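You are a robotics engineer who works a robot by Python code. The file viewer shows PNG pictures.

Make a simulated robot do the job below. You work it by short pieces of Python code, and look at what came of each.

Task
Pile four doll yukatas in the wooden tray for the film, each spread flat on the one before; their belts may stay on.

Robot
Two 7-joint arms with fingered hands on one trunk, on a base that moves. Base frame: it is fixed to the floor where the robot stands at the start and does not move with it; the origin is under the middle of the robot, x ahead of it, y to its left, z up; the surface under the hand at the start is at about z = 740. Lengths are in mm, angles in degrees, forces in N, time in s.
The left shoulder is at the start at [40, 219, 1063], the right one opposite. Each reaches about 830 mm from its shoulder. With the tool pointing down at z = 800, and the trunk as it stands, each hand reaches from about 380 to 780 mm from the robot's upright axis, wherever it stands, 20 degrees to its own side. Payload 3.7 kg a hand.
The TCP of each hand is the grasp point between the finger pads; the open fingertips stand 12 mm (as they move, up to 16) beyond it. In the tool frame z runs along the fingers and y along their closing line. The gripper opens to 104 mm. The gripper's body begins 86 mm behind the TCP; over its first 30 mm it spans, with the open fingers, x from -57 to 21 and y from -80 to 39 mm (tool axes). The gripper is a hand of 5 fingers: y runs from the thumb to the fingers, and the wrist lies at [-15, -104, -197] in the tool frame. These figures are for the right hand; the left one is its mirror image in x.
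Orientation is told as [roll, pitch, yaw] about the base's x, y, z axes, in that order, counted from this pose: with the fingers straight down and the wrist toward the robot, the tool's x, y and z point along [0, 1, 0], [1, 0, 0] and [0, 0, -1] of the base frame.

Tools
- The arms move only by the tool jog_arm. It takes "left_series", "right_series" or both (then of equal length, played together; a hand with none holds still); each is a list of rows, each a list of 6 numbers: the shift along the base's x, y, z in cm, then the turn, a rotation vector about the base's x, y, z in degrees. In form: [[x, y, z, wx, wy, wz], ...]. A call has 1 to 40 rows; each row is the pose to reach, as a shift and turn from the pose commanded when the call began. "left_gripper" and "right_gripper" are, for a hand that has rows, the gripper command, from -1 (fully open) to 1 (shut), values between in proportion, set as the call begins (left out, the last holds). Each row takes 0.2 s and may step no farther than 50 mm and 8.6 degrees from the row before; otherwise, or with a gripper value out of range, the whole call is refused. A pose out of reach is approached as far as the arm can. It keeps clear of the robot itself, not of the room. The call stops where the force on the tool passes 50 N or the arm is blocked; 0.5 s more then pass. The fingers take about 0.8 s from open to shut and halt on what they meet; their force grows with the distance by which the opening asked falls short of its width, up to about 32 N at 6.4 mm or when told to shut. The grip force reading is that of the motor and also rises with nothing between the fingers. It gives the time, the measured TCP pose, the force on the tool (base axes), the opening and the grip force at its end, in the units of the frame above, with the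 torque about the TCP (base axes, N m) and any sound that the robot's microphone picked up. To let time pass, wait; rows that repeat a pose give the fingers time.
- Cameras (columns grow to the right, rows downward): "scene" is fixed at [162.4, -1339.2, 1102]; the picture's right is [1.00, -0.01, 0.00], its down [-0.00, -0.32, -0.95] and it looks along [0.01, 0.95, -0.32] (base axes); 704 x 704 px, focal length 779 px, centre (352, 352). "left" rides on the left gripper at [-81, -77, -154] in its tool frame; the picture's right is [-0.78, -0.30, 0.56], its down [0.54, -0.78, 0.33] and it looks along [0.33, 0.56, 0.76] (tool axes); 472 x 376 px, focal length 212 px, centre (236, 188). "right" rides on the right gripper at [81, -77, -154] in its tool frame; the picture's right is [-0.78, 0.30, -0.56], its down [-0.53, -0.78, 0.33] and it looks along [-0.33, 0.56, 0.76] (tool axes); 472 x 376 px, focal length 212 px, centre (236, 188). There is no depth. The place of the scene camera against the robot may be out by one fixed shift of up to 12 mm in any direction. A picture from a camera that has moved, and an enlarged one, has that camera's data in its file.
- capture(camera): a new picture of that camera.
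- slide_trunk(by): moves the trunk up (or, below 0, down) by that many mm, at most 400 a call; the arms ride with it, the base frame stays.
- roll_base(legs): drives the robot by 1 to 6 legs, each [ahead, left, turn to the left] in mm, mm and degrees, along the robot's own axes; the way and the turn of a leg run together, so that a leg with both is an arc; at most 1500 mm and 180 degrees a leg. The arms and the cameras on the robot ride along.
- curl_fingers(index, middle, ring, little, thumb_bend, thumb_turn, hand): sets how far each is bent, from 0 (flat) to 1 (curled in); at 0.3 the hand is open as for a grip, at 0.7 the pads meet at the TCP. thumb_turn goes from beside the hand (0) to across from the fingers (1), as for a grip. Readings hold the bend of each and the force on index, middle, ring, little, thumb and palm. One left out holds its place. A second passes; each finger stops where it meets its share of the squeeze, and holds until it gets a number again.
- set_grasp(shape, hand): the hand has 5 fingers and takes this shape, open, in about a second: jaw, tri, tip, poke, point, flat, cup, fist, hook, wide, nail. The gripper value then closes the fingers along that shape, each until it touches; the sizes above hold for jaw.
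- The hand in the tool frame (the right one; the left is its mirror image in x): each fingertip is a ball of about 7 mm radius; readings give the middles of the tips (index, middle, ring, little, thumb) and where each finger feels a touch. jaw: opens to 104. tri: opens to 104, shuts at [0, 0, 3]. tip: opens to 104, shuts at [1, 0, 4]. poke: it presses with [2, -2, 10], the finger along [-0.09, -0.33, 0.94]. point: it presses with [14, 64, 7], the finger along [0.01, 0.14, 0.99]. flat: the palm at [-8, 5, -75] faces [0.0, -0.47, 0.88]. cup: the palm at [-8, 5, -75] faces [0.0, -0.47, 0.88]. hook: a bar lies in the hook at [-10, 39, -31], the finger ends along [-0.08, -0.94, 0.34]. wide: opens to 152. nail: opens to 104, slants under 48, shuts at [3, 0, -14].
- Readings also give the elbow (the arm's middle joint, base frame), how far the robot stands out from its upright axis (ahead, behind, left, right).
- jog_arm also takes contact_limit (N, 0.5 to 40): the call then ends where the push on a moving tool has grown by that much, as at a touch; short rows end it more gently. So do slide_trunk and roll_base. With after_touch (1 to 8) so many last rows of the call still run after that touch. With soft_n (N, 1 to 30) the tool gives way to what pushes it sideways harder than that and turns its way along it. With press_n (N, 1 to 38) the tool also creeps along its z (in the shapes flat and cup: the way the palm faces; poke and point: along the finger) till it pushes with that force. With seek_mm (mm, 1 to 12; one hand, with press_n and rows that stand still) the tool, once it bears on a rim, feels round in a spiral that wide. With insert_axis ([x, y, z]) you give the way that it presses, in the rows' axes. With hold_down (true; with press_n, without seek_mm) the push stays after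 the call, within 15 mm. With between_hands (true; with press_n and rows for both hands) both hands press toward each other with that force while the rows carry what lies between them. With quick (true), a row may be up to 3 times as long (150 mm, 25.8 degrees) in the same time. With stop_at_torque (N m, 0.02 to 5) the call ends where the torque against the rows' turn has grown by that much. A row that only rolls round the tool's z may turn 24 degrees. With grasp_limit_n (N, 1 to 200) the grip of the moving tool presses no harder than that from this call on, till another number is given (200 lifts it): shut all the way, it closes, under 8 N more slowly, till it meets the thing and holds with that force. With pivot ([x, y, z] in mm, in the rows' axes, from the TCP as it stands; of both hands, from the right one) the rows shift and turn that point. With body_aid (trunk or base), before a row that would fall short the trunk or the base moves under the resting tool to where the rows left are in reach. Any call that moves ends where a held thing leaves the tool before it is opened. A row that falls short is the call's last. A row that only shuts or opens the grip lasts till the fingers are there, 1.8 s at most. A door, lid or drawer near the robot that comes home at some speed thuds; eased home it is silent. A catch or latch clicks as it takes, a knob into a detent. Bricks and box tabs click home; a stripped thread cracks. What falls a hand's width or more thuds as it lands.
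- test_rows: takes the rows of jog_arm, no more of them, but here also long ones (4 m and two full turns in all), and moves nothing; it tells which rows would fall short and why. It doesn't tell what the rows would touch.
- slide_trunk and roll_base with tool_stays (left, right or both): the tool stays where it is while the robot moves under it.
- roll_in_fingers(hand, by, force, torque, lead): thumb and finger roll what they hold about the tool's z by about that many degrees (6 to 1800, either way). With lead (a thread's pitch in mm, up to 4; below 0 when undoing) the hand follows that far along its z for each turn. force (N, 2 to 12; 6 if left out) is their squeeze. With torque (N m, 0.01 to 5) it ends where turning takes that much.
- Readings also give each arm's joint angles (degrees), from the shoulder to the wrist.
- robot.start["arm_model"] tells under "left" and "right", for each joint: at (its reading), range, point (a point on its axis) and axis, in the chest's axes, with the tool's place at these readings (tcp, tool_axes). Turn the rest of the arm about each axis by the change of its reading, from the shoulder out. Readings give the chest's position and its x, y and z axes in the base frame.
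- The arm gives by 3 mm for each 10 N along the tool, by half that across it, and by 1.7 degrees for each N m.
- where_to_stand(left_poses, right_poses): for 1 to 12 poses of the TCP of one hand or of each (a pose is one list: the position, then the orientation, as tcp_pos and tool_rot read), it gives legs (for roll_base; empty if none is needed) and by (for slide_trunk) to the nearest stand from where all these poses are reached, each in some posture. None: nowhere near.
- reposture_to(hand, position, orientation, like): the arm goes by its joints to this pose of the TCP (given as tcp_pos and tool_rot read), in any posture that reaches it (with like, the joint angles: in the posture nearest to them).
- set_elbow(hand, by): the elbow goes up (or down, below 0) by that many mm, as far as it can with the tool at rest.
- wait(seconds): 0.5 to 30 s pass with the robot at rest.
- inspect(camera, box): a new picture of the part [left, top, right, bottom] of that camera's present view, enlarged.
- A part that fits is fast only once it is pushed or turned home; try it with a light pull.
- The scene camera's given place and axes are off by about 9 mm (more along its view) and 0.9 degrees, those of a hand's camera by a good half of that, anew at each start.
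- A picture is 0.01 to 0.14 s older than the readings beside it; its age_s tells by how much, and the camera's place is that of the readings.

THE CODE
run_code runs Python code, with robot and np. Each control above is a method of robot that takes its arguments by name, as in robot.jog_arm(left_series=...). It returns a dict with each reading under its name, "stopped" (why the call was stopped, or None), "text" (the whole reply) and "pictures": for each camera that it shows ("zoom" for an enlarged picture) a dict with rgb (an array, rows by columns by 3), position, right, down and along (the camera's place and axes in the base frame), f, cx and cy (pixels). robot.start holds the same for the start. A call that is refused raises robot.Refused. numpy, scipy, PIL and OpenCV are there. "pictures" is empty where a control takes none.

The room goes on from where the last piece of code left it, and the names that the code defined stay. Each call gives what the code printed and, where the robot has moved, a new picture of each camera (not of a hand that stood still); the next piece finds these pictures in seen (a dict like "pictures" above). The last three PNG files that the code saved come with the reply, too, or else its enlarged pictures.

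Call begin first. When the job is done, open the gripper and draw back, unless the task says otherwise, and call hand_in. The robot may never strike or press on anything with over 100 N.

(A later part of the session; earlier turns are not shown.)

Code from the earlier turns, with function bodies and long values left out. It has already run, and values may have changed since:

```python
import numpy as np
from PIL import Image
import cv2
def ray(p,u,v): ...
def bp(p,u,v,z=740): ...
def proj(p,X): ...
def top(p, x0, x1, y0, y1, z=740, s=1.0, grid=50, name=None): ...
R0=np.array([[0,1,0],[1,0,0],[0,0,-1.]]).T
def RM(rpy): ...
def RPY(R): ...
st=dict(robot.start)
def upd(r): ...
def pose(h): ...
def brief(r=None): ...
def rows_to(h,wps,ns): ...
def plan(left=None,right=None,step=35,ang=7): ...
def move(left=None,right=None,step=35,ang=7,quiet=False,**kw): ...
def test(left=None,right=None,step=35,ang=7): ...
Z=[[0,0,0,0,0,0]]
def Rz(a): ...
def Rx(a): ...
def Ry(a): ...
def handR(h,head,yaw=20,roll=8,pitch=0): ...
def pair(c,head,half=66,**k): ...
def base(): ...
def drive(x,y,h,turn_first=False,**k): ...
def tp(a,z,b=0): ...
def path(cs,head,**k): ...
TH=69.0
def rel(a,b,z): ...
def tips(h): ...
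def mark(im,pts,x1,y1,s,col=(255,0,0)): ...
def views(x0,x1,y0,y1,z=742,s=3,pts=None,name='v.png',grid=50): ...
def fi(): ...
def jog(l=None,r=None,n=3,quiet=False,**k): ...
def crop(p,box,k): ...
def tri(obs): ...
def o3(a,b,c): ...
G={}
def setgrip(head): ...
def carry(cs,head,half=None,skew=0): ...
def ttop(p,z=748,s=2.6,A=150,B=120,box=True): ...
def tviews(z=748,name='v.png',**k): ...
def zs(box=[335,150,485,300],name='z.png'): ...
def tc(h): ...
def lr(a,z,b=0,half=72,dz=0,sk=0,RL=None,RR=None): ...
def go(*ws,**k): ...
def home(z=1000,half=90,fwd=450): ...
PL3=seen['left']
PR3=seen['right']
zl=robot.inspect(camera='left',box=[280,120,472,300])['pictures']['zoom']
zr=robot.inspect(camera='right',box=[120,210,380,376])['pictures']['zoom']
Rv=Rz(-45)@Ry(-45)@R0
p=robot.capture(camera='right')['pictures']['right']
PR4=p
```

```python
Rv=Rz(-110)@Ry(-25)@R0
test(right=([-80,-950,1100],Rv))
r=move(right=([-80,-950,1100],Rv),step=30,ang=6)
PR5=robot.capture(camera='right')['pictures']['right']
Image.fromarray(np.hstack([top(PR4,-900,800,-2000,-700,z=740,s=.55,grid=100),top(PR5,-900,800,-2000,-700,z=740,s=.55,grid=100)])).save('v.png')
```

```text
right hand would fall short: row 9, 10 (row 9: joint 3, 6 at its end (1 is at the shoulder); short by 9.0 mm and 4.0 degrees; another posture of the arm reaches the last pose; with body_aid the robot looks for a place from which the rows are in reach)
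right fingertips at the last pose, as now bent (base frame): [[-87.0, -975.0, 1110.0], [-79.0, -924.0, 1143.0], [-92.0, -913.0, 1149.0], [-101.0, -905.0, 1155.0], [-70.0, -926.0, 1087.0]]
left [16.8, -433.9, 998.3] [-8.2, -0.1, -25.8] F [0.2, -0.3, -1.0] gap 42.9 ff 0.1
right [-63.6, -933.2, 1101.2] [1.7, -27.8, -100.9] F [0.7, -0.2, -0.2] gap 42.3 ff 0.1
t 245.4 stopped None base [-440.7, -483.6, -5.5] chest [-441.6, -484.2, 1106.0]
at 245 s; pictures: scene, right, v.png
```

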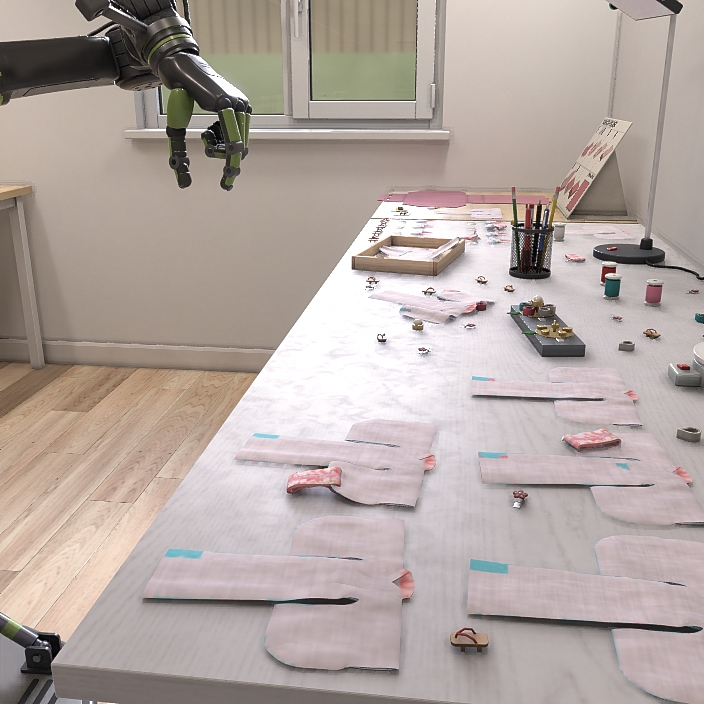

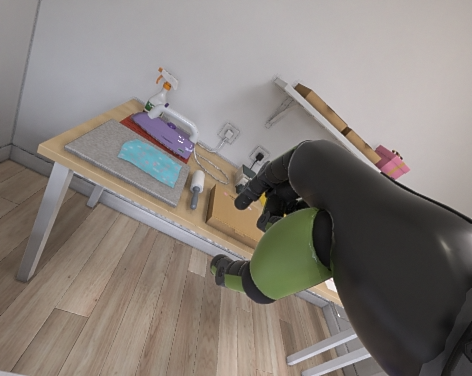

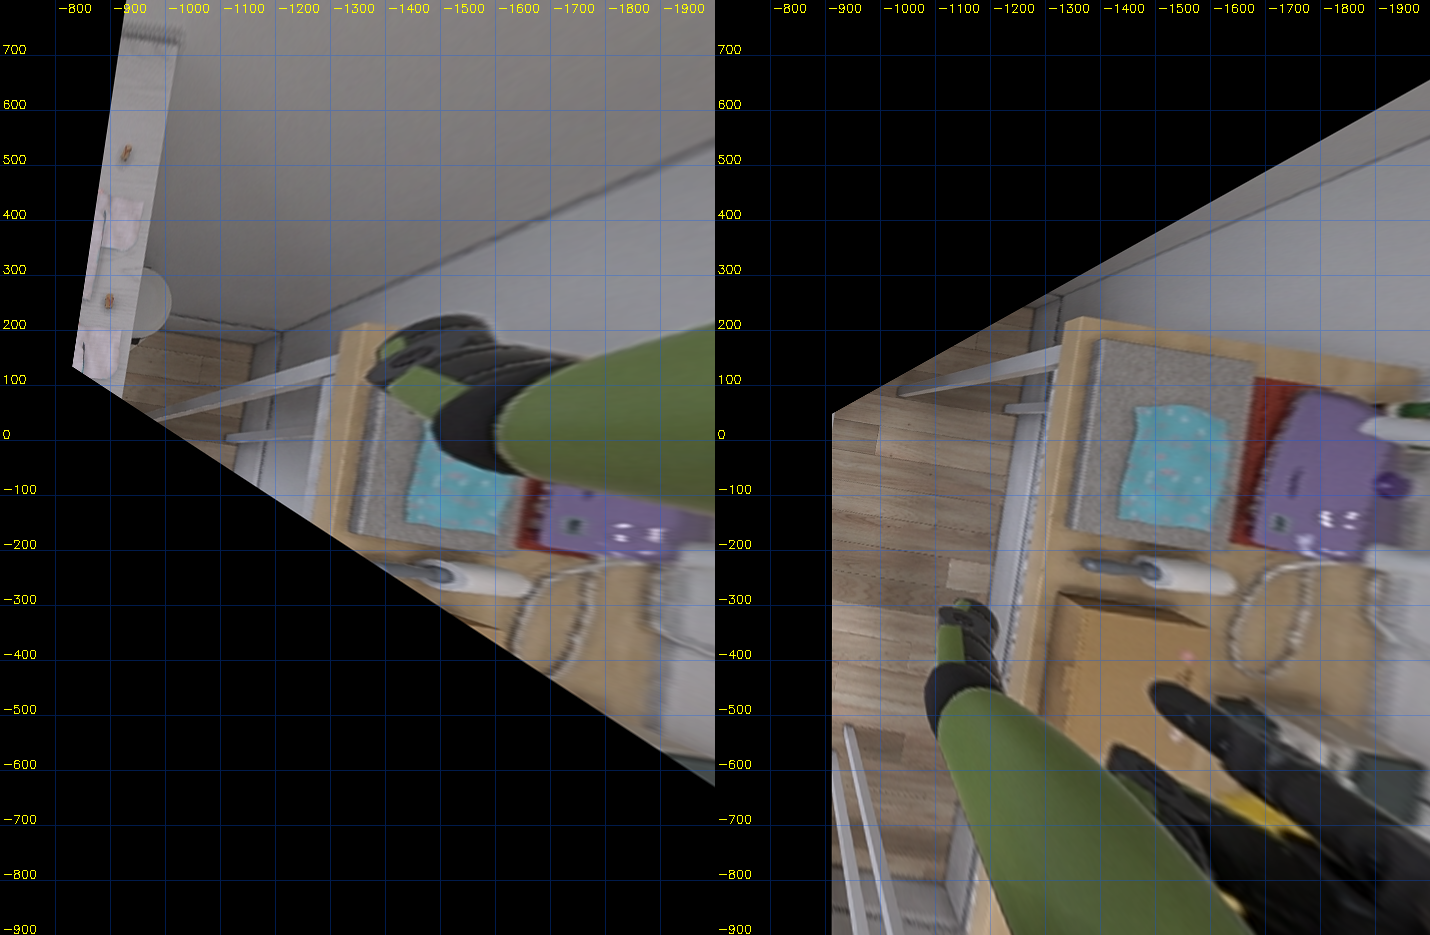

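```python
move(right=[([20,-850,1100],Rz(-45)@Ry(-45)@R0),(rel(450,-90,1000),handR('right',-5.5))],step=30,ang=6)
drive(-300,-280,-10)
drive(-150,-300,-10)
for h in('left','right'): print(st[h+'_joint angles'],st[h+'_elbow'])
K=dict(yaw=15,roll=6)
r=move(**pair([485,-465,860],-9,half=80,**K),step=25,left_gripper=0.45,right_gripper=0.45)
for h in('left','right'): print(st[h+'_joint angles'],st[h+'_elbow'])
views(300,560,-590,-340,s=2.8)
```

```text
left [16.9, -433.7, 998.3] [-8.0, 0.0, -25.7] F [-0.3, -0.2, 0.7] gap 42.9 ff 0.1
right [0.6, -618.5, 999.5] [8.2, 0.4, 14.5] F [0.0, -0.7, 0.8] gap 42.3 ff 0.1
t 251.0 stopped None base [-440.7, -483.6, -5.5] chest [-441.4, -484.1, 1106.3]
left [159.1, -268.0, 998.2] [-8.1, -0.1, -30.0] F [0.4, -0.2, 0.3] gap 42.9 ff 0.0
right [130.5, -449.2, 998.3] [8.0, 0.2, 10.3] F [0.8, -0.5, 0.3] gap 42.3 ff 0.0
t 253.7 stopped None base [-305.5, -282.5, -9.9] chest [-300.9, -283.0, 1105.8]
left [315.7, -286.1, 998.0] [-8.2, 0.0, -30.1] F [-0.6, 0.2, 0.1] gap 42.9 ff 0.0
right [285.6, -467.2, 1000.4] [8.0, 0.2, 10.2] F [-0.3, 0.2, 0.3] gap 42.3 ff 0.2
t 255.8 stopped None base [-143.2, -301.9, -9.7] chest [-143.0, -299.9, 1106.1]
[98.5, 47.6, -82.7, 119.8, 75.8, -71.1, 58.3] [193.3, 86.4, 1145.0]
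[127.2, 43.4, -116.8, 119.1, 85.2, -50.1, 62.5] [17.8, -757.6, 1250.1]
left [497.2, -385.2, 862.1] [-5.9, 0.0, -24.2] F [0.4, -1.6, 0.2] gap 26.9 ff 0.0
right [471.1, -543.8, 858.5] [6.2, -0.1, 5.9] F [-0.6, 0.3, 0.1] gap 29.6 ff 0.0
t 259.0 stopped None base [-143.3, -301.9, -9.7] chest [-142.8, -302.0, 1104.5]
[84.2, 17.4, -89.1, 66.9, 65.0, -54.4, 44.1] [243.9, -67.4, 1072.2]
[99.9, 28.4, -118.3, 71.3, 91.4, -35.1, 33.9] [115.7, -704.3, 1144.5]
at 259 s; pictures: scene, right, left, v.png
```

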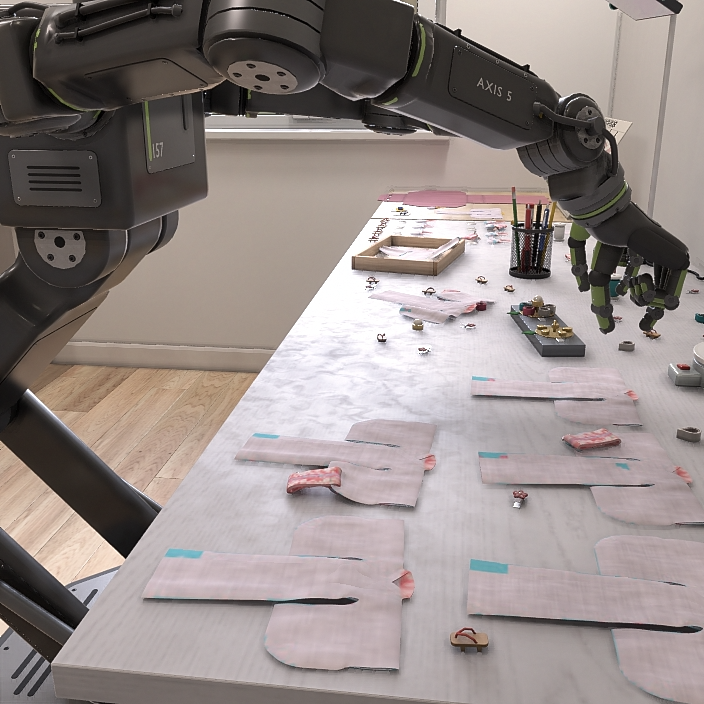

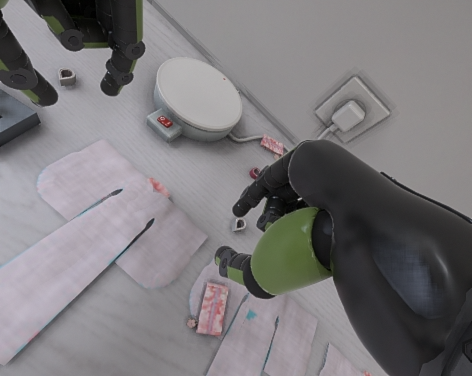

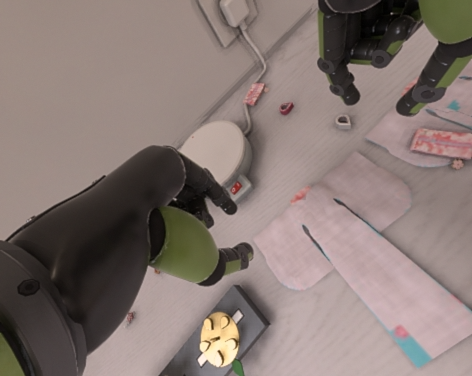

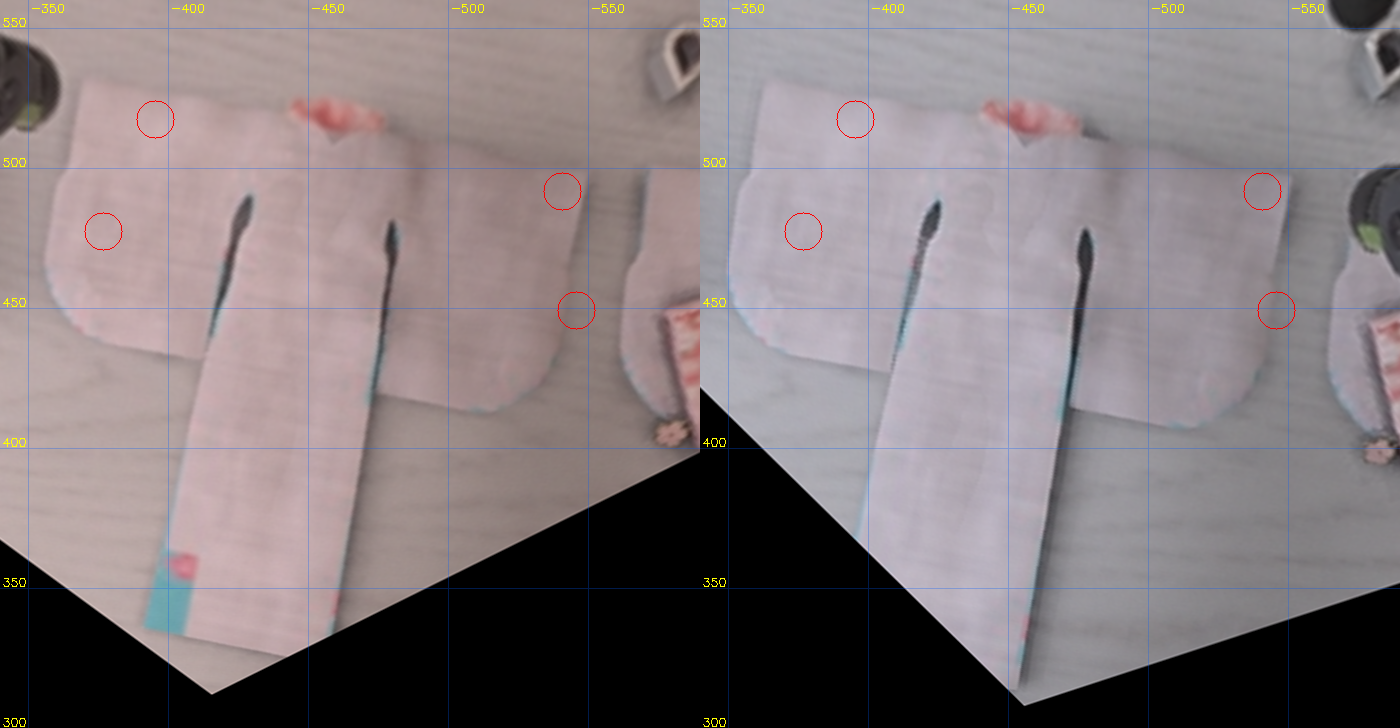

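```python
def pickposes(top_c,head,inset=26,half=70,z=765,yaw=15,roll=6):
    u=Rz(head)@np.array([1.,0,0]); c=np.array([top_c[0],top_c[1],z])-inset*u
    P=pair(c,head,half=half,yaw=yaw,roll=roll)
    return {h:(P[h][0],P[h][1]@Rx(-0.7)) for h in P}
def vbox(c): return (c[0]-130,c[0]+40,c[1]-125,c[1]+125)
Yc=(515,-457.5);Yh=-10.4
move(**pickposes(Yc,Yh,z=790),step=15,quiet=True)
move(**pickposes(Yc,Yh,z=760),step=5,contact_limit=3)
r=upd(robot.jog_arm(left_series=Z*10,right_series=Z*10,press_n=4)); brief(); fi()
views(*vbox(Yc),s=2.8)
```

```text
left [502.5, -383.1, 761.9] [-6.0, -0.5, -25.1] F [-0.4, 1.2, -0.2] gap 26.9 ff 0.1
right [476.3, -520.8, 760.9] [5.8, -0.5, 4.7] F [-0.8, 0.2, 0.0] gap 29.6 ff 0.1
t 263.3 stopped None base [-143.3, -301.9, -9.7] chest [-142.3, -301.1, 1111.6]
left [501.8, -383.3, 753.2] [-6.0, -0.4, -25.1] F [-0.7, 0.9, 3.6] gap 30.1 ff 0.0
right [475.3, -521.4, 754.0] [5.8, -0.5, 4.7] F [0.5, 0.7, 2.6] gap 28.5 ff 0.2
t 265.8 stopped None base [-143.3, -301.9, -9.7] chest [-142.9, -300.6, 1111.2]
left [0.06, 0.1, 1.58] [0.1, 0.1, 0.0, 0.0, 0.0, 0.0] [0.4, 20.5, 4.4] [-0.4, -21.4, 3.3]
right [0.07, -0.47, 2.1] [0.0, 0.0, 0.0, 0.0, 0.1, 0.1] [0.4, 20.7, 3.8] [0.9, -22.6, 3.3]
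at 266 s; pictures: scene, right, left, v.png
```

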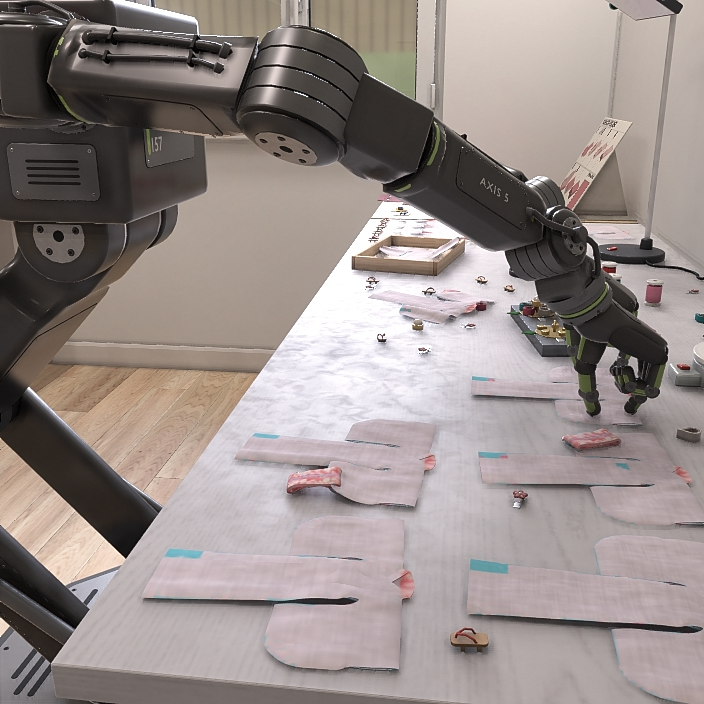

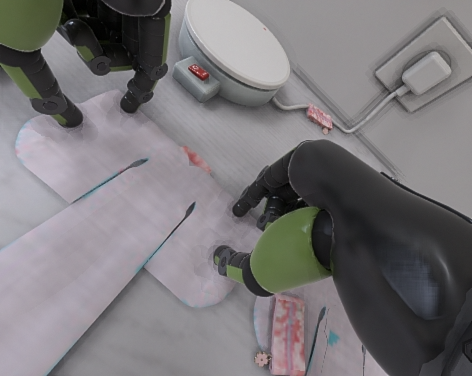

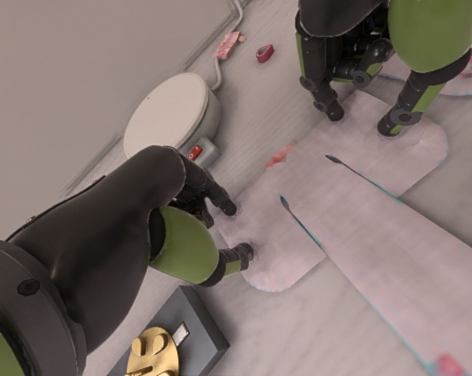

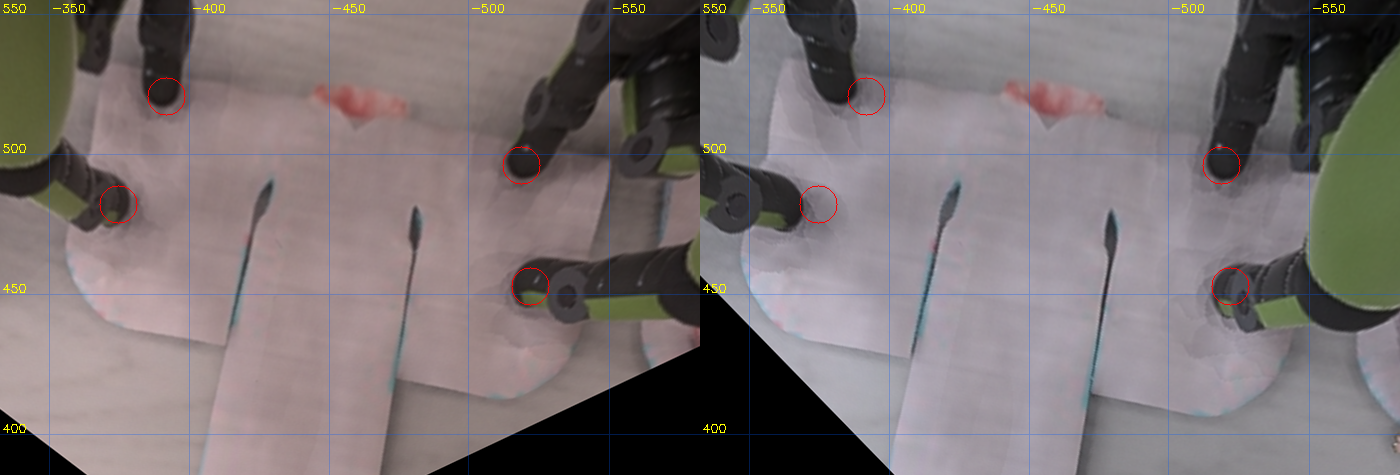

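```python
def handzoom(name='z.png'):
    a=robot.inspect(camera='right',box=[20,60,180,190])['pictures']['zoom']['rgb']
    b=robot.inspect(camera='left',box=[290,60,450,190])['pictures']['zoom']['rgb']
    Image.fromarray(np.hstack([a,b])).save(name)
r=upd(robot.jog_arm(left_series=Z*4,right_series=Z*4,press_n=4))
r=upd(robot.jog_arm(left_series=Z*9,right_series=Z*9,press_n=4,left_gripper=1,right_gripper=1,grasp_limit_n=6)); brief(); fi()
handzoom('z0.png')
jog([0,0,18],[0,0,18],n=4)
handzoom(); views(*vbox(Yc),s=2.8)
```

```text
left [502.4, -383.6, 753.2] [-6.0, -0.5, -25.1] F [-1.0, -0.4, 4.9] gap 0.4 ff 6.3
right [476.3, -520.0, 753.6] [5.9, -0.7, 4.8] F [1.4, -0.3, 4.1] gap 0.0 ff 6.0
t 269.0 stopped None base [-143.2, -301.9, -9.7] chest [-143.0, -300.6, 1111.2]
left [-0.54, 0.09, 4.33] [0.1, 0.1, 0.0, 0.1, 0.0, 0.1] [-1.2, 4.2, 4.4] [-0.2, -5.1, 3.6]
right [-0.27, -0.21, 4.25] [0.1, 0.1, 0.0, 0.1, 0.0, 0.0] [1.8, 2.8, 4.3] [0.0, -11.1, 4.3]
left [503.1, -382.7, 768.1] [-6.0, -0.5, -25.1] F [1.2, 0.7, -0.5] gap 0.4 ff 6.0
right [476.4, -521.9, 767.7] [5.9, -0.5, 4.8] F [-0.8, -0.1, 0.4] gap 0.0 ff 6.6
t 270.6 stopped None base [-143.3, -301.9, -9.7] chest [-142.3, -301.4, 1111.1]
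at 271 s; pictures: scene, right, left, z0.png, z.png, v.png
```

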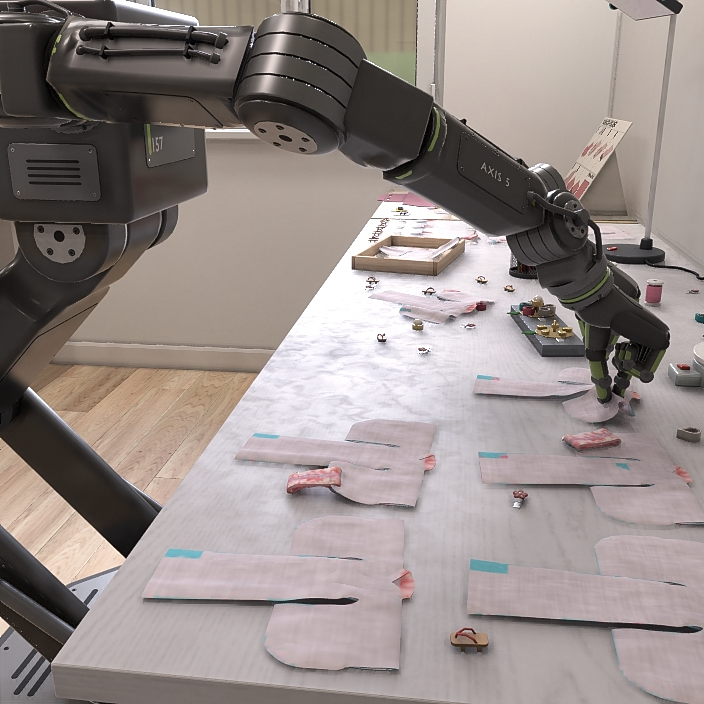

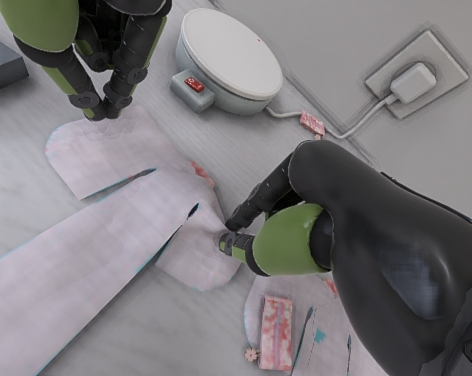

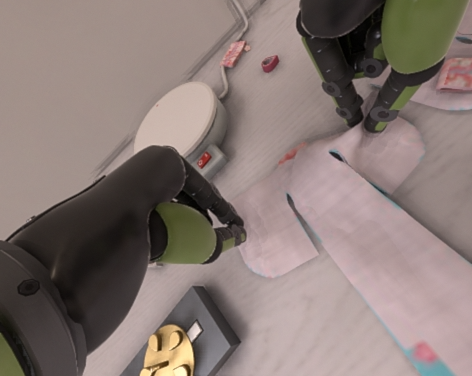

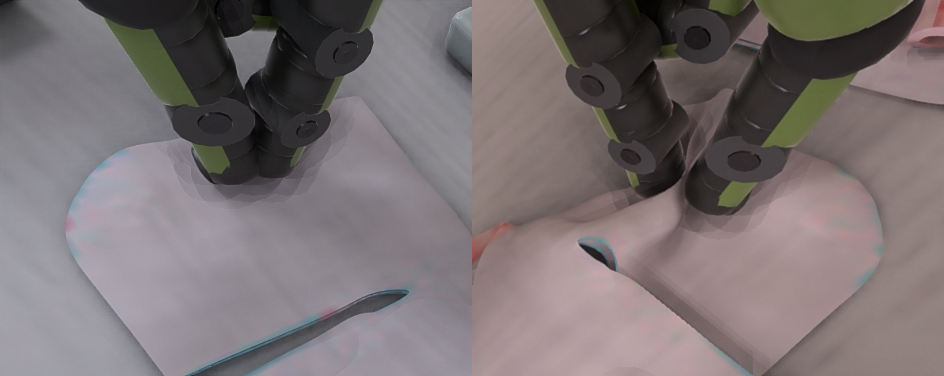

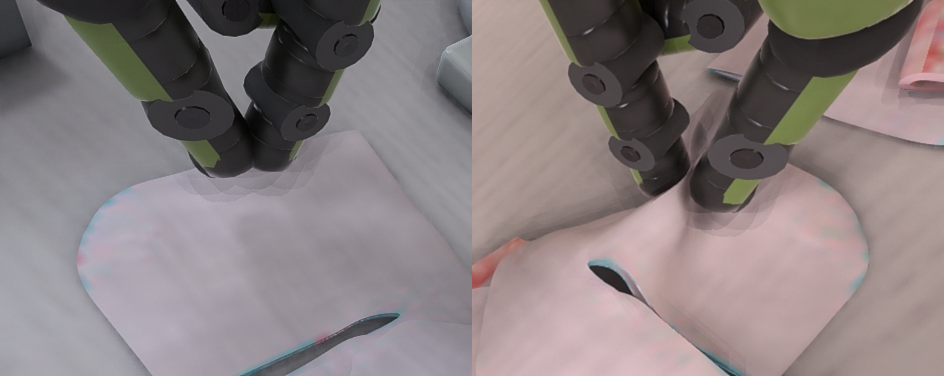

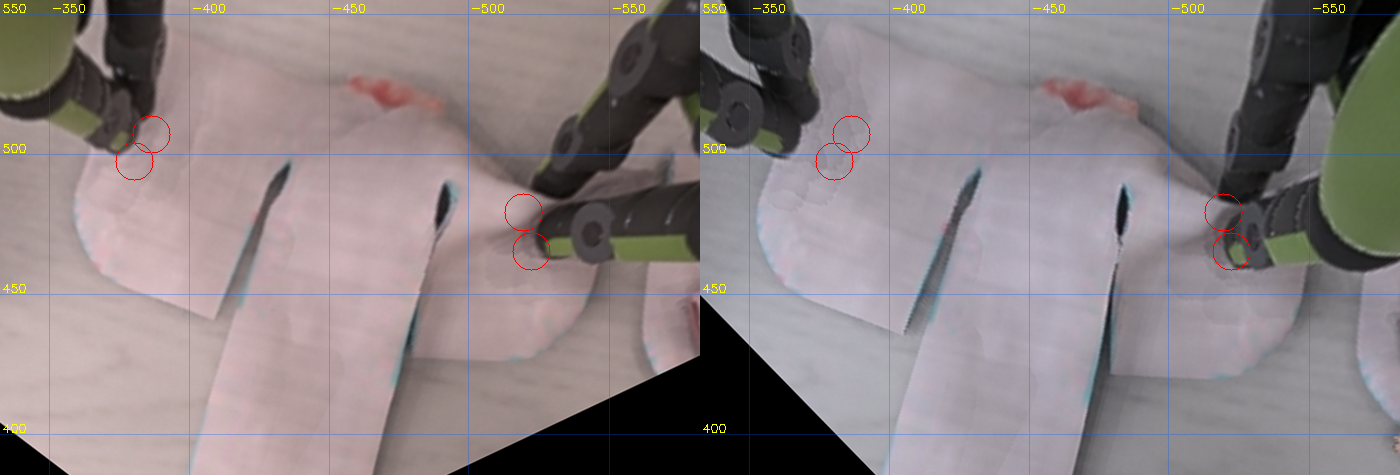

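```python
RL=handR('left',-17,yaw=13,roll=6)@Rx(0.2)
move(left=([509,-391,770],RL),right=([476,-521,759],None),step=5,ang=2,left_gripper=0.28)
r=upd(robot.jog_arm(left_series=Z*4))
move(left=([509,-391,758],RL),step=4,quiet=True)
r=upd(robot.jog_arm(left_series=Z*12,press_n=4)); brief(); fi()
views(*vbox(Yc),s=2.8,name='v0.png')
r=upd(robot.jog_arm(left_series=Z*9,press_n=4,left_gripper=1,grasp_limit_n=6)); brief(); fi()
handzoom(); views(*vbox(Yc),s=2.8)
```

```text
left [508.7, -392.5, 770.9] [-5.9, -0.4, -30.3] F [0.2, 0.3, -0.6] gap 36.7 ff 0.1
right [475.2, -519.9, 759.9] [5.9, -0.6, 4.8] F [-0.3, 1.2, 0.0] gap 0.0 ff 5.7
t 272.1 stopped None base [-143.3, -301.9, -9.7] chest [-142.3, -301.4, 1111.2]
left [508.2, -391.5, 751.7] [-6.2, 0.1, -30.2] F [0.5, 0.2, 4.5] gap 26.8 ff 1.0
right [474.9, -520.0, 760.1] [5.9, -0.6, 4.8] F [-0.3, -0.4, 0.0] gap 0.0 ff 5.8
t 277.1 stopped None base [-143.3, -301.9, -9.7] chest [-141.5, -301.0, 1110.4]
left [0.16, 0.25, 2.84] [0.0, 0.0, 0.0, 0.0, 0.0, 0.1] [-1.6, 18.6, 4.1] [-0.2, -19.9, 2.3]
right [0.08, -0.24, 0.01] [0.0, 0.0, 0.1, 0.0, 0.0, 0.0] [2.1, 4.1, 4.3] [0.2, -10.1, 3.3]
left [508.5, -392.5, 751.1] [-6.1, 0.2, -30.0] F [-0.2, -0.4, 4.0] gap 11.4 ff 6.3
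right [475.1, -519.8, 759.8] [5.9, -0.5, 4.8] F [0.8, 0.7, 0.0] gap 0.0 ff 6.4
t 279.1 stopped None base [-143.3, -301.9, -9.7] chest [-141.2, -300.9, 1110.4]
left [-0.41, 0.37, 3.97] [0.1, 0.0, 0.1, 0.1, 0.0, 0.0] [-2.0, 8.5, 2.8] [-0.9, -8.9, 1.1]
right [0.04, -0.11, 0.1] [0.0, 0.1, 0.0, 0.0, 0.0, 0.0] [2.1, 4.1, 4.3] [0.2, -10.1, 3.3]
at 279 s; pictures: scene, right, left, v0.png, z.png, v.png
```

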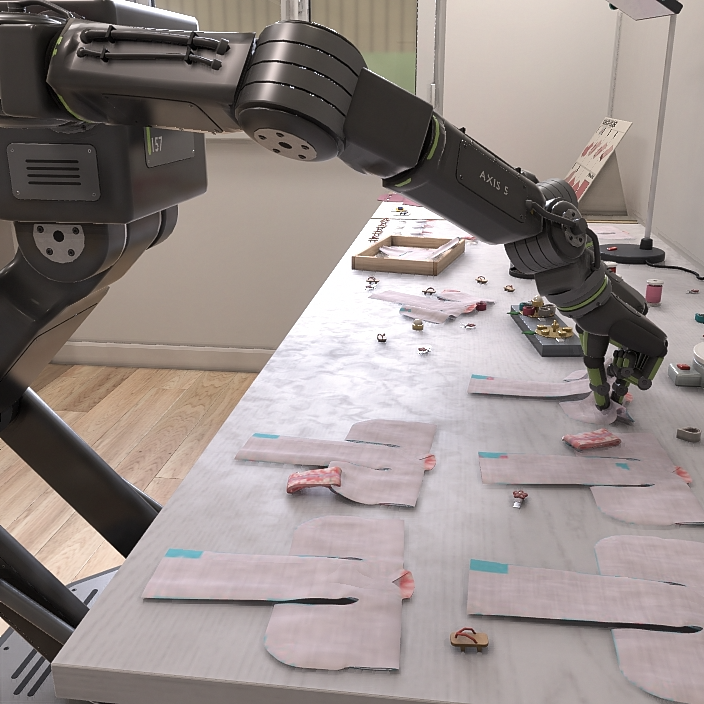

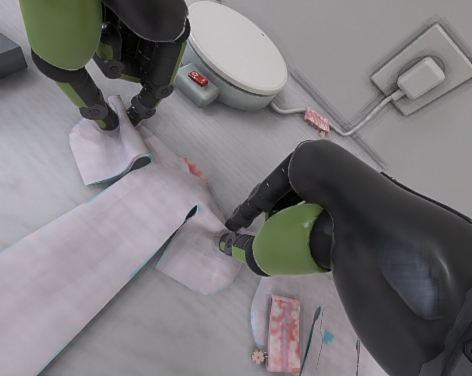

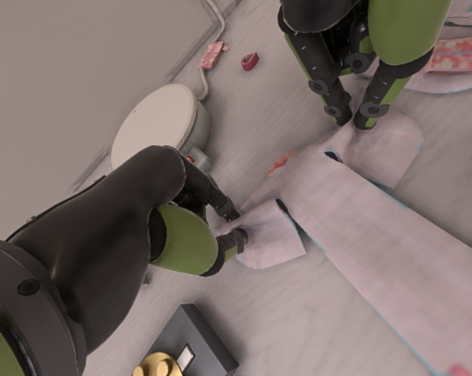

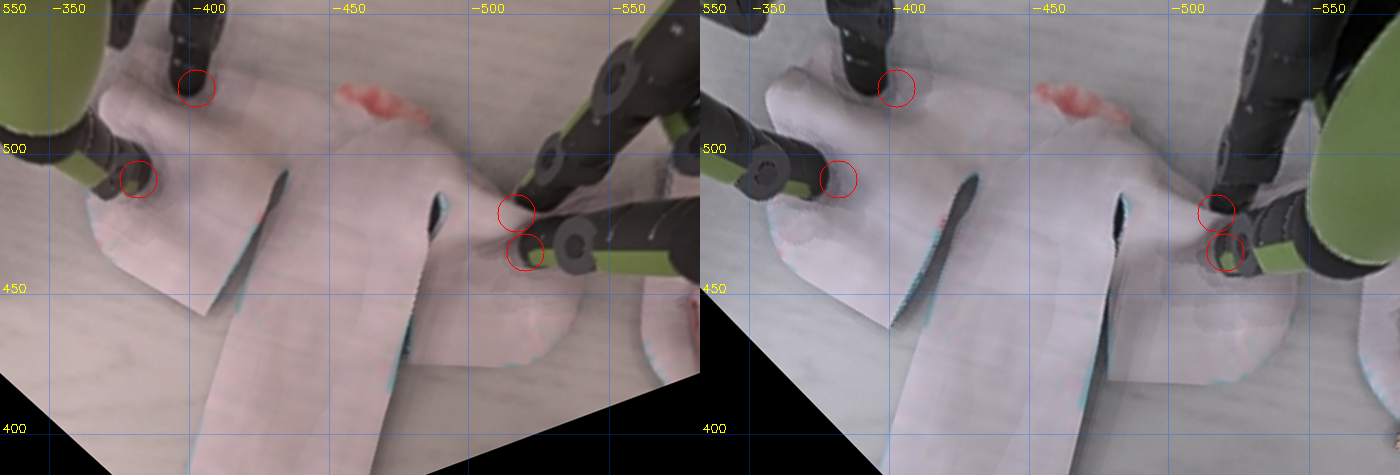

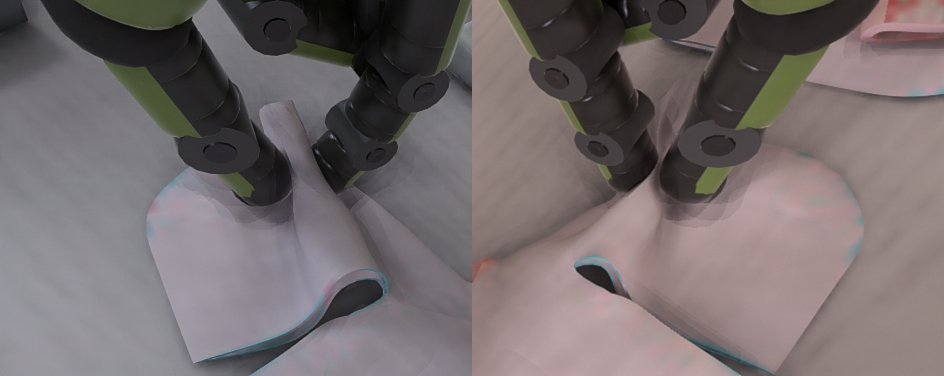

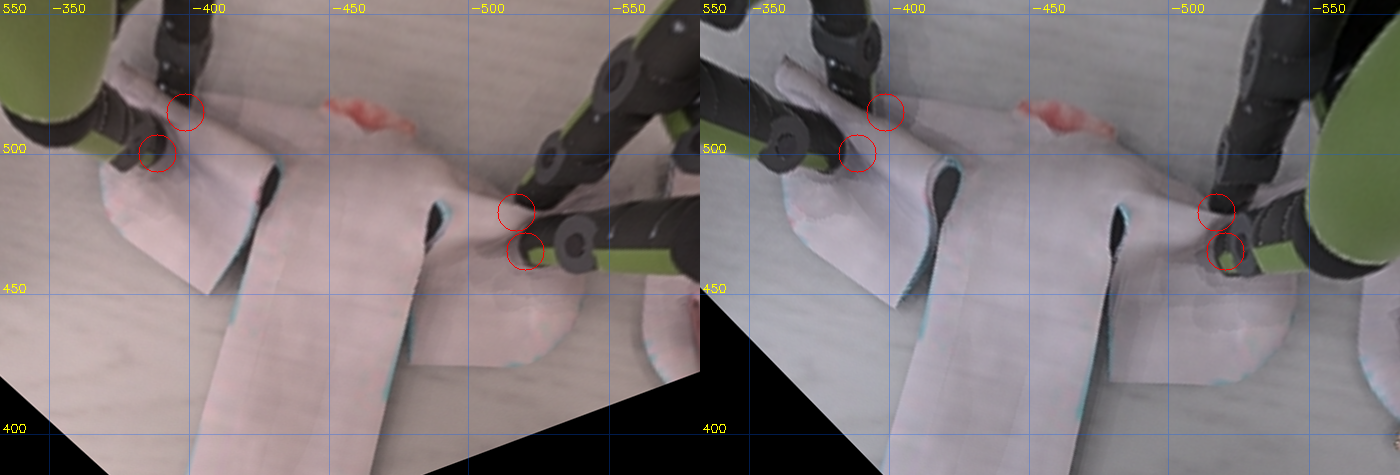

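```python
jog([0,0,8],None,n=5)
move(left=[([506,-391,775],None),([485,-383,815],None)],right=[([474,-521,775],None),([458,-521,815],None)],step=5); fi()
handzoom()
```

```text
left [509.4, -392.3, 755.9] [-6.1, 0.2, -30.0] F [0.9, -0.3, 0.2] gap 10.2 ff 5.8
right [475.3, -520.0, 760.0] [5.9, -0.6, 4.8] F [0.4, -0.5, -0.5] gap 0.0 ff 6.1
t 280.4 stopped None base [-143.3, -301.9, -9.7] chest [-141.2, -303.1, 1111.3]
left [484.1, -382.0, 815.9] [-6.1, 0.2, -30.1] F [-0.5, -1.2, -0.4] gap 7.4 ff 6.6
right [457.8, -519.2, 814.7] [5.9, -0.7, 4.6] F [0.0, 2.0, 0.1] gap 0.0 ff 5.5
t 283.7 stopped None base [-143.3, -301.9, -9.7] chest [-141.1, -301.4, 1116.5]
left [-0.41, 0.37, 3.97] [0.0, 0.0, 0.1, 0.1, 0.0, 0.0] [-2.2, 8.0, 2.9] [-0.7, -8.0, 2.7]
right [0.04, -0.11, 0.1] [0.0, 0.0, 0.1, 0.1, 0.1, 0.1] [2.1, 4.1, 4.3] [0.2, -10.1, 3.3]
at 284 s; pictures: scene, right, left, z.png
```

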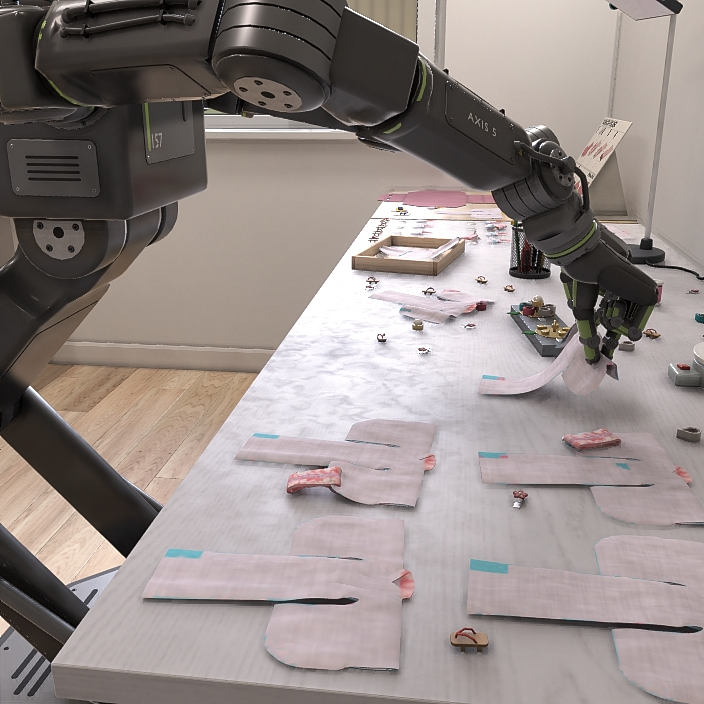

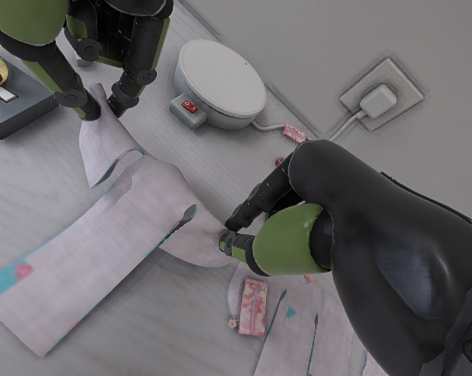

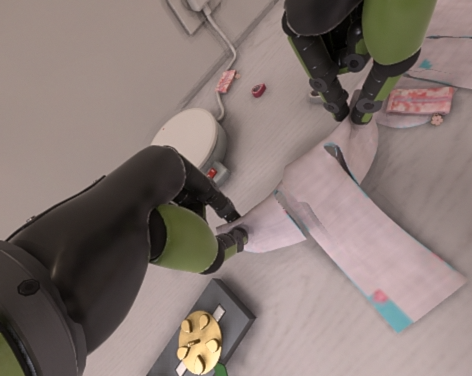

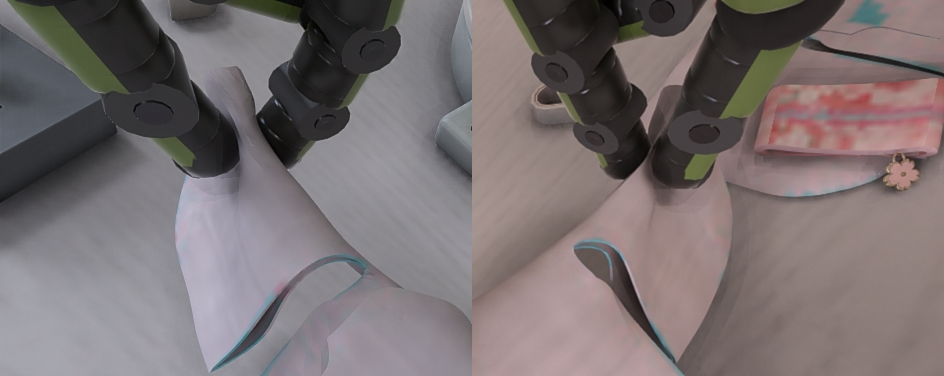

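```python
move(left=[([440,-378,880],None),([400,-372,960],None)],right=[([414,-513,880],None),([374,-507,960],None)],step=10); fi()
zs([440,150,640,400]);
```

```text
left [398.5, -371.7, 962.1] [-6.1, 0.3, -30.0] F [-0.5, -2.6, -0.2] gap 7.4 ff 6.4
right [372.8, -509.0, 961.0] [5.9, -0.7, 4.6] F [0.4, 3.0, 0.0] gap 0.0 ff 5.6
t 287.4 stopped None base [-143.3, -301.9, -9.7] chest [-142.7, -300.5, 1117.2]
left [-0.41, 0.37, 3.97] [0.0, 0.1, 0.0, 0.1, 0.0, 0.0] [-2.2, 8.0, 2.9] [-0.7, -8.0, 2.7]
right [0.04, -0.11, 0.1] [0.0, 0.1, 0.0, 0.1, 0.1, 0.0] [2.1, 4.1, 4.3] [0.2, -10.1, 3.3]
at 288 s; pictures: scene, right, left, z.png
```

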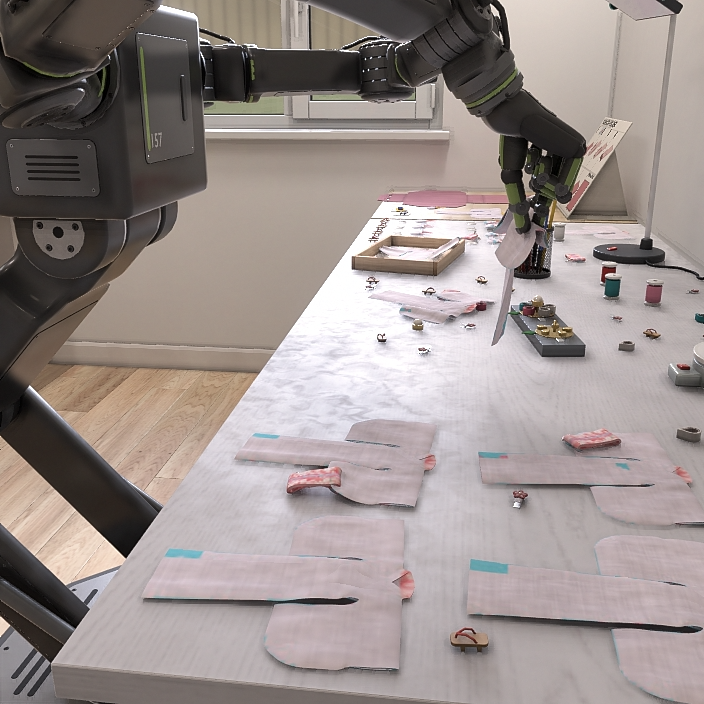

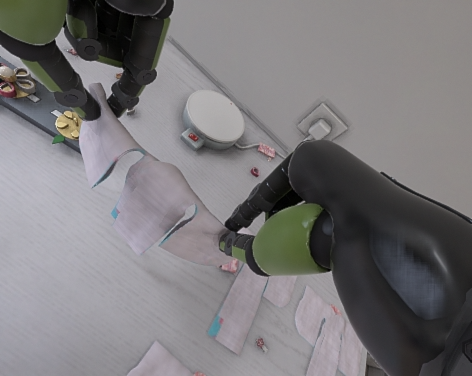

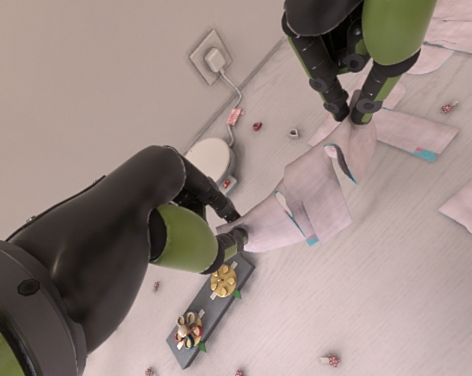

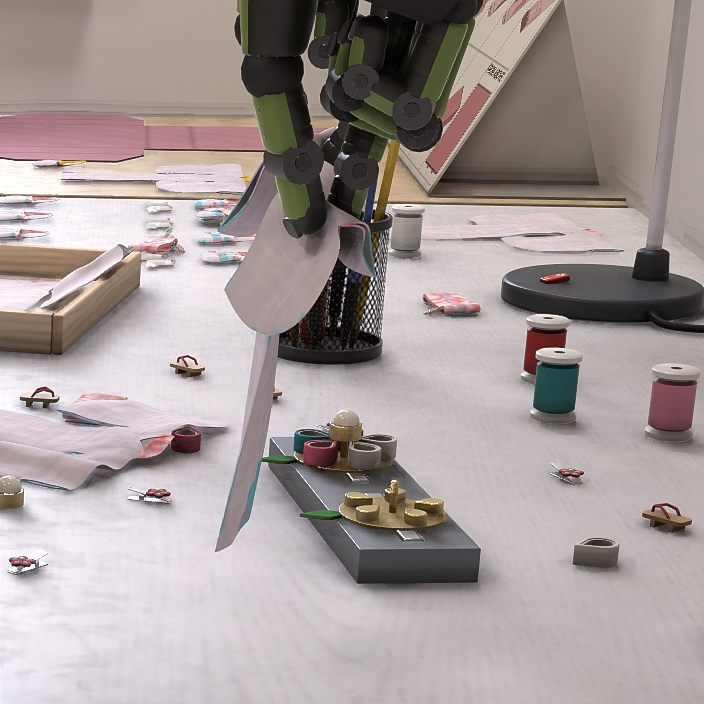

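```python
jog([-1,-5,0],[1,5,0],n=5)
r=upd(robot.wait(seconds=1)); brief()
zs([470,170,590,290]);
```

```text
left [397.3, -375.6, 961.9] [-6.1, 0.3, -30.0] F [0.2, 0.6, 0.2] gap 7.3 ff 6.0
right [374.6, -505.3, 961.6] [5.8, -0.5, 4.7] F [-0.6, -0.2, 0.0] gap 0.0 ff 6.3
t 289.1 stopped None base [-143.3, -301.9, -9.7] chest [-143.3, -300.7, 1114.8]
left [397.4, -375.3, 961.8] [-6.2, 0.4, -30.1] F [0.0, 0.0, 0.3] gap 7.3 ff 6.1
right [374.6, -505.0, 961.5] [5.8, -0.6, 4.7] F [-0.1, -0.4, 0.4] gap 0.0 ff 5.6
t 290.5 stopped None base [-143.3, -301.9, -9.7] chest [-143.4, -300.7, 1114.8]
at 291 s; pictures: scene, right, left, z.png
```

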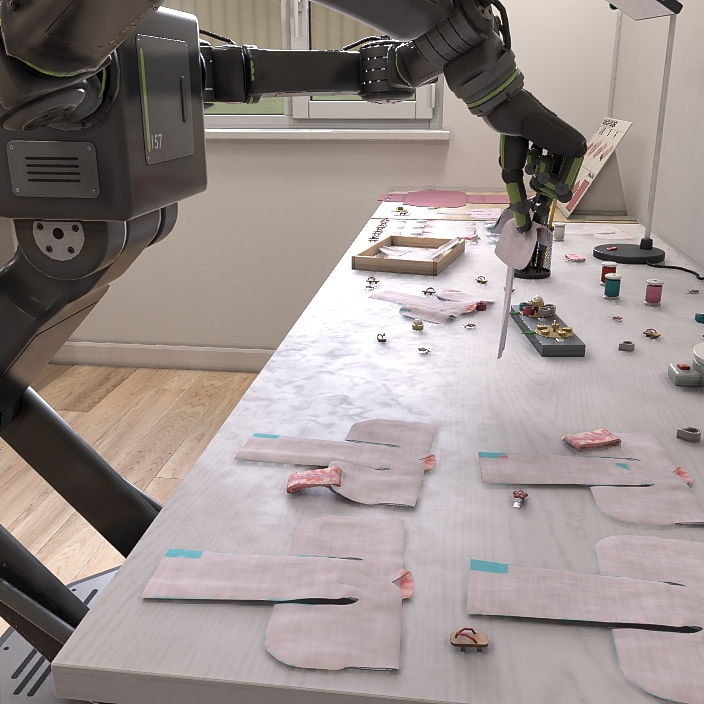

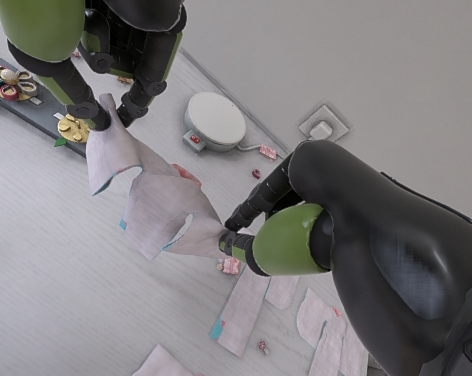

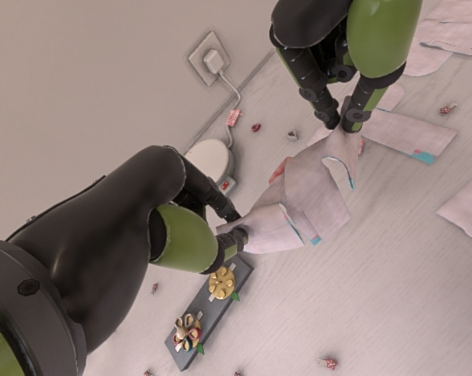

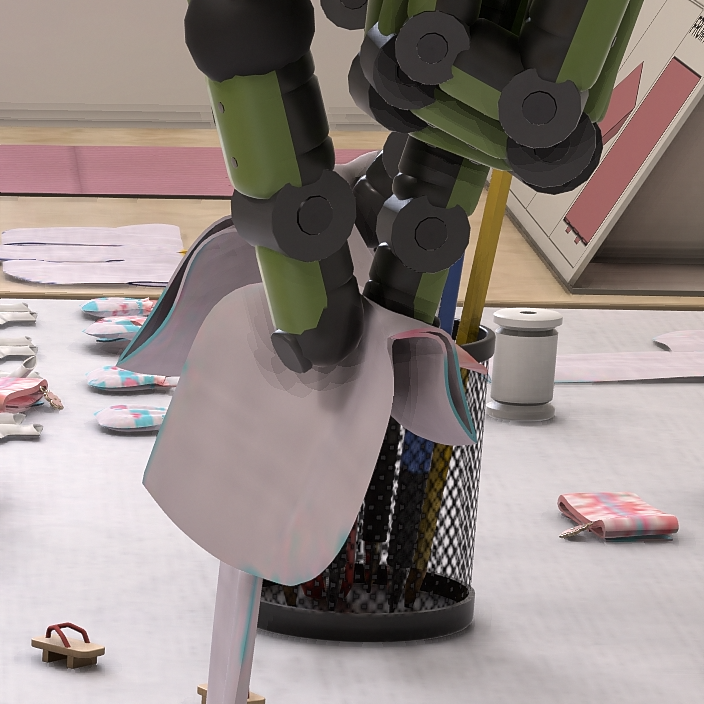

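```python
setgrip(-10); print(G['half'])
r=move(**carry([[380,-435,1010],rel(450,0,1010)],-10),step=15)
drive(-250,0,-10)
drive(-250,0,45)
drive(-75,25,45)
r=move(**carry([tp(-75,985)],TH),step=12,ang=3)
for h in('left','right'): print(st[h+'_joint angles'],st[h+'_elbow'])
r=move(**carry([tp(-75,945)],TH),step=10,ang=3)
tviews(770); zs();
```

```text
65.84438092958274
left [312.8, -314.7, 1009.6] [-6.3, 0.5, -30.1] F [0.6, 0.1, 0.8] gap 7.3 ff 5.6
right [290.9, -441.7, 1009.5] [5.8, -0.6, 4.7] F [-0.3, -0.4, 0.8] gap 0.0 ff 5.8
t 293.3 stopped None base [-143.3, -301.9, -9.7] chest [-143.9, -300.5, 1123.3]
left [202.0, -6.6, 1010.1] [-6.3, 0.4, -30.5] F [-0.4, -0.4, -1.2] gap 7.3 ff 6.1
right [177.5, -133.1, 1009.6] [5.7, -0.6, 4.3] F [1.0, -1.1, 0.2] gap 0.0 ff 6.1
t 296.3 stopped None base [-255.5, 10.6, -10.6] chest [-254.2, 10.0, 1122.6]
left [16.9, 374.3, 1009.1] [-6.2, 0.3, 26.1] F [0.1, 0.8, -0.2] gap 7.3 ff 6.4
right [108.6, 283.4, 1009.3] [5.7, -0.4, 60.8] F [0.5, 0.1, -0.2] gap 0.0 ff 5.5
t 299.7 stopped None base [-249.8, 1.8, 46.4] chest [-248.8, 1.2, 1122.8]
left [203.5, 387.5, 1009.8] [-6.0, 0.3, 24.6] F [-0.4, -1.2, -0.1] gap 7.3 ff 6.5
right [294.2, 296.4, 1010.0] [5.8, -0.6, 59.4] F [1.4, -0.2, 0.6] gap 0.0 ff 6.5
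t 302.4 stopped None base [-74.6, 22.9, 44.9] chest [-69.9, 21.9, 1122.6]
left [229.7, 287.7, 983.0] [-6.2, 0.5, 48.7] F [-0.1, -0.8, -0.2] gap 7.3 ff 6.0
right [348.3, 240.7, 984.2] [6.1, -0.6, 83.6] F [0.1, 0.4, 0.4] gap 0.0 ff 6.0
t 305.1 stopped None base [-74.7, 22.9, 44.9] chest [-69.2, 23.1, 1120.5]
[95.9, 17.1, -83.2, 120.7, 62.2, -99.4, 105.6] [-32.3, 474.8, 1154.6]
[118.4, 55.5, -113.4, 116.6, 95.2, -46.4, 24.5] [413.3, -158.6, 1205.9]
left [229.0, 287.6, 947.7] [-6.4, 0.2, 49.1] F [-0.3, 0.9, 0.3] gap 7.3 ff 6.1
right [353.5, 240.3, 944.9] [5.6, -0.7, 83.5] F [-0.1, 0.1, -0.6] gap 0.0 ff 5.8
t 307.4 stopped None base [-74.7, 22.9, 44.9] chest [-69.8, 21.9, 1123.6]
at 308 s; pictures: scene, right, left, v.png, z.png
```

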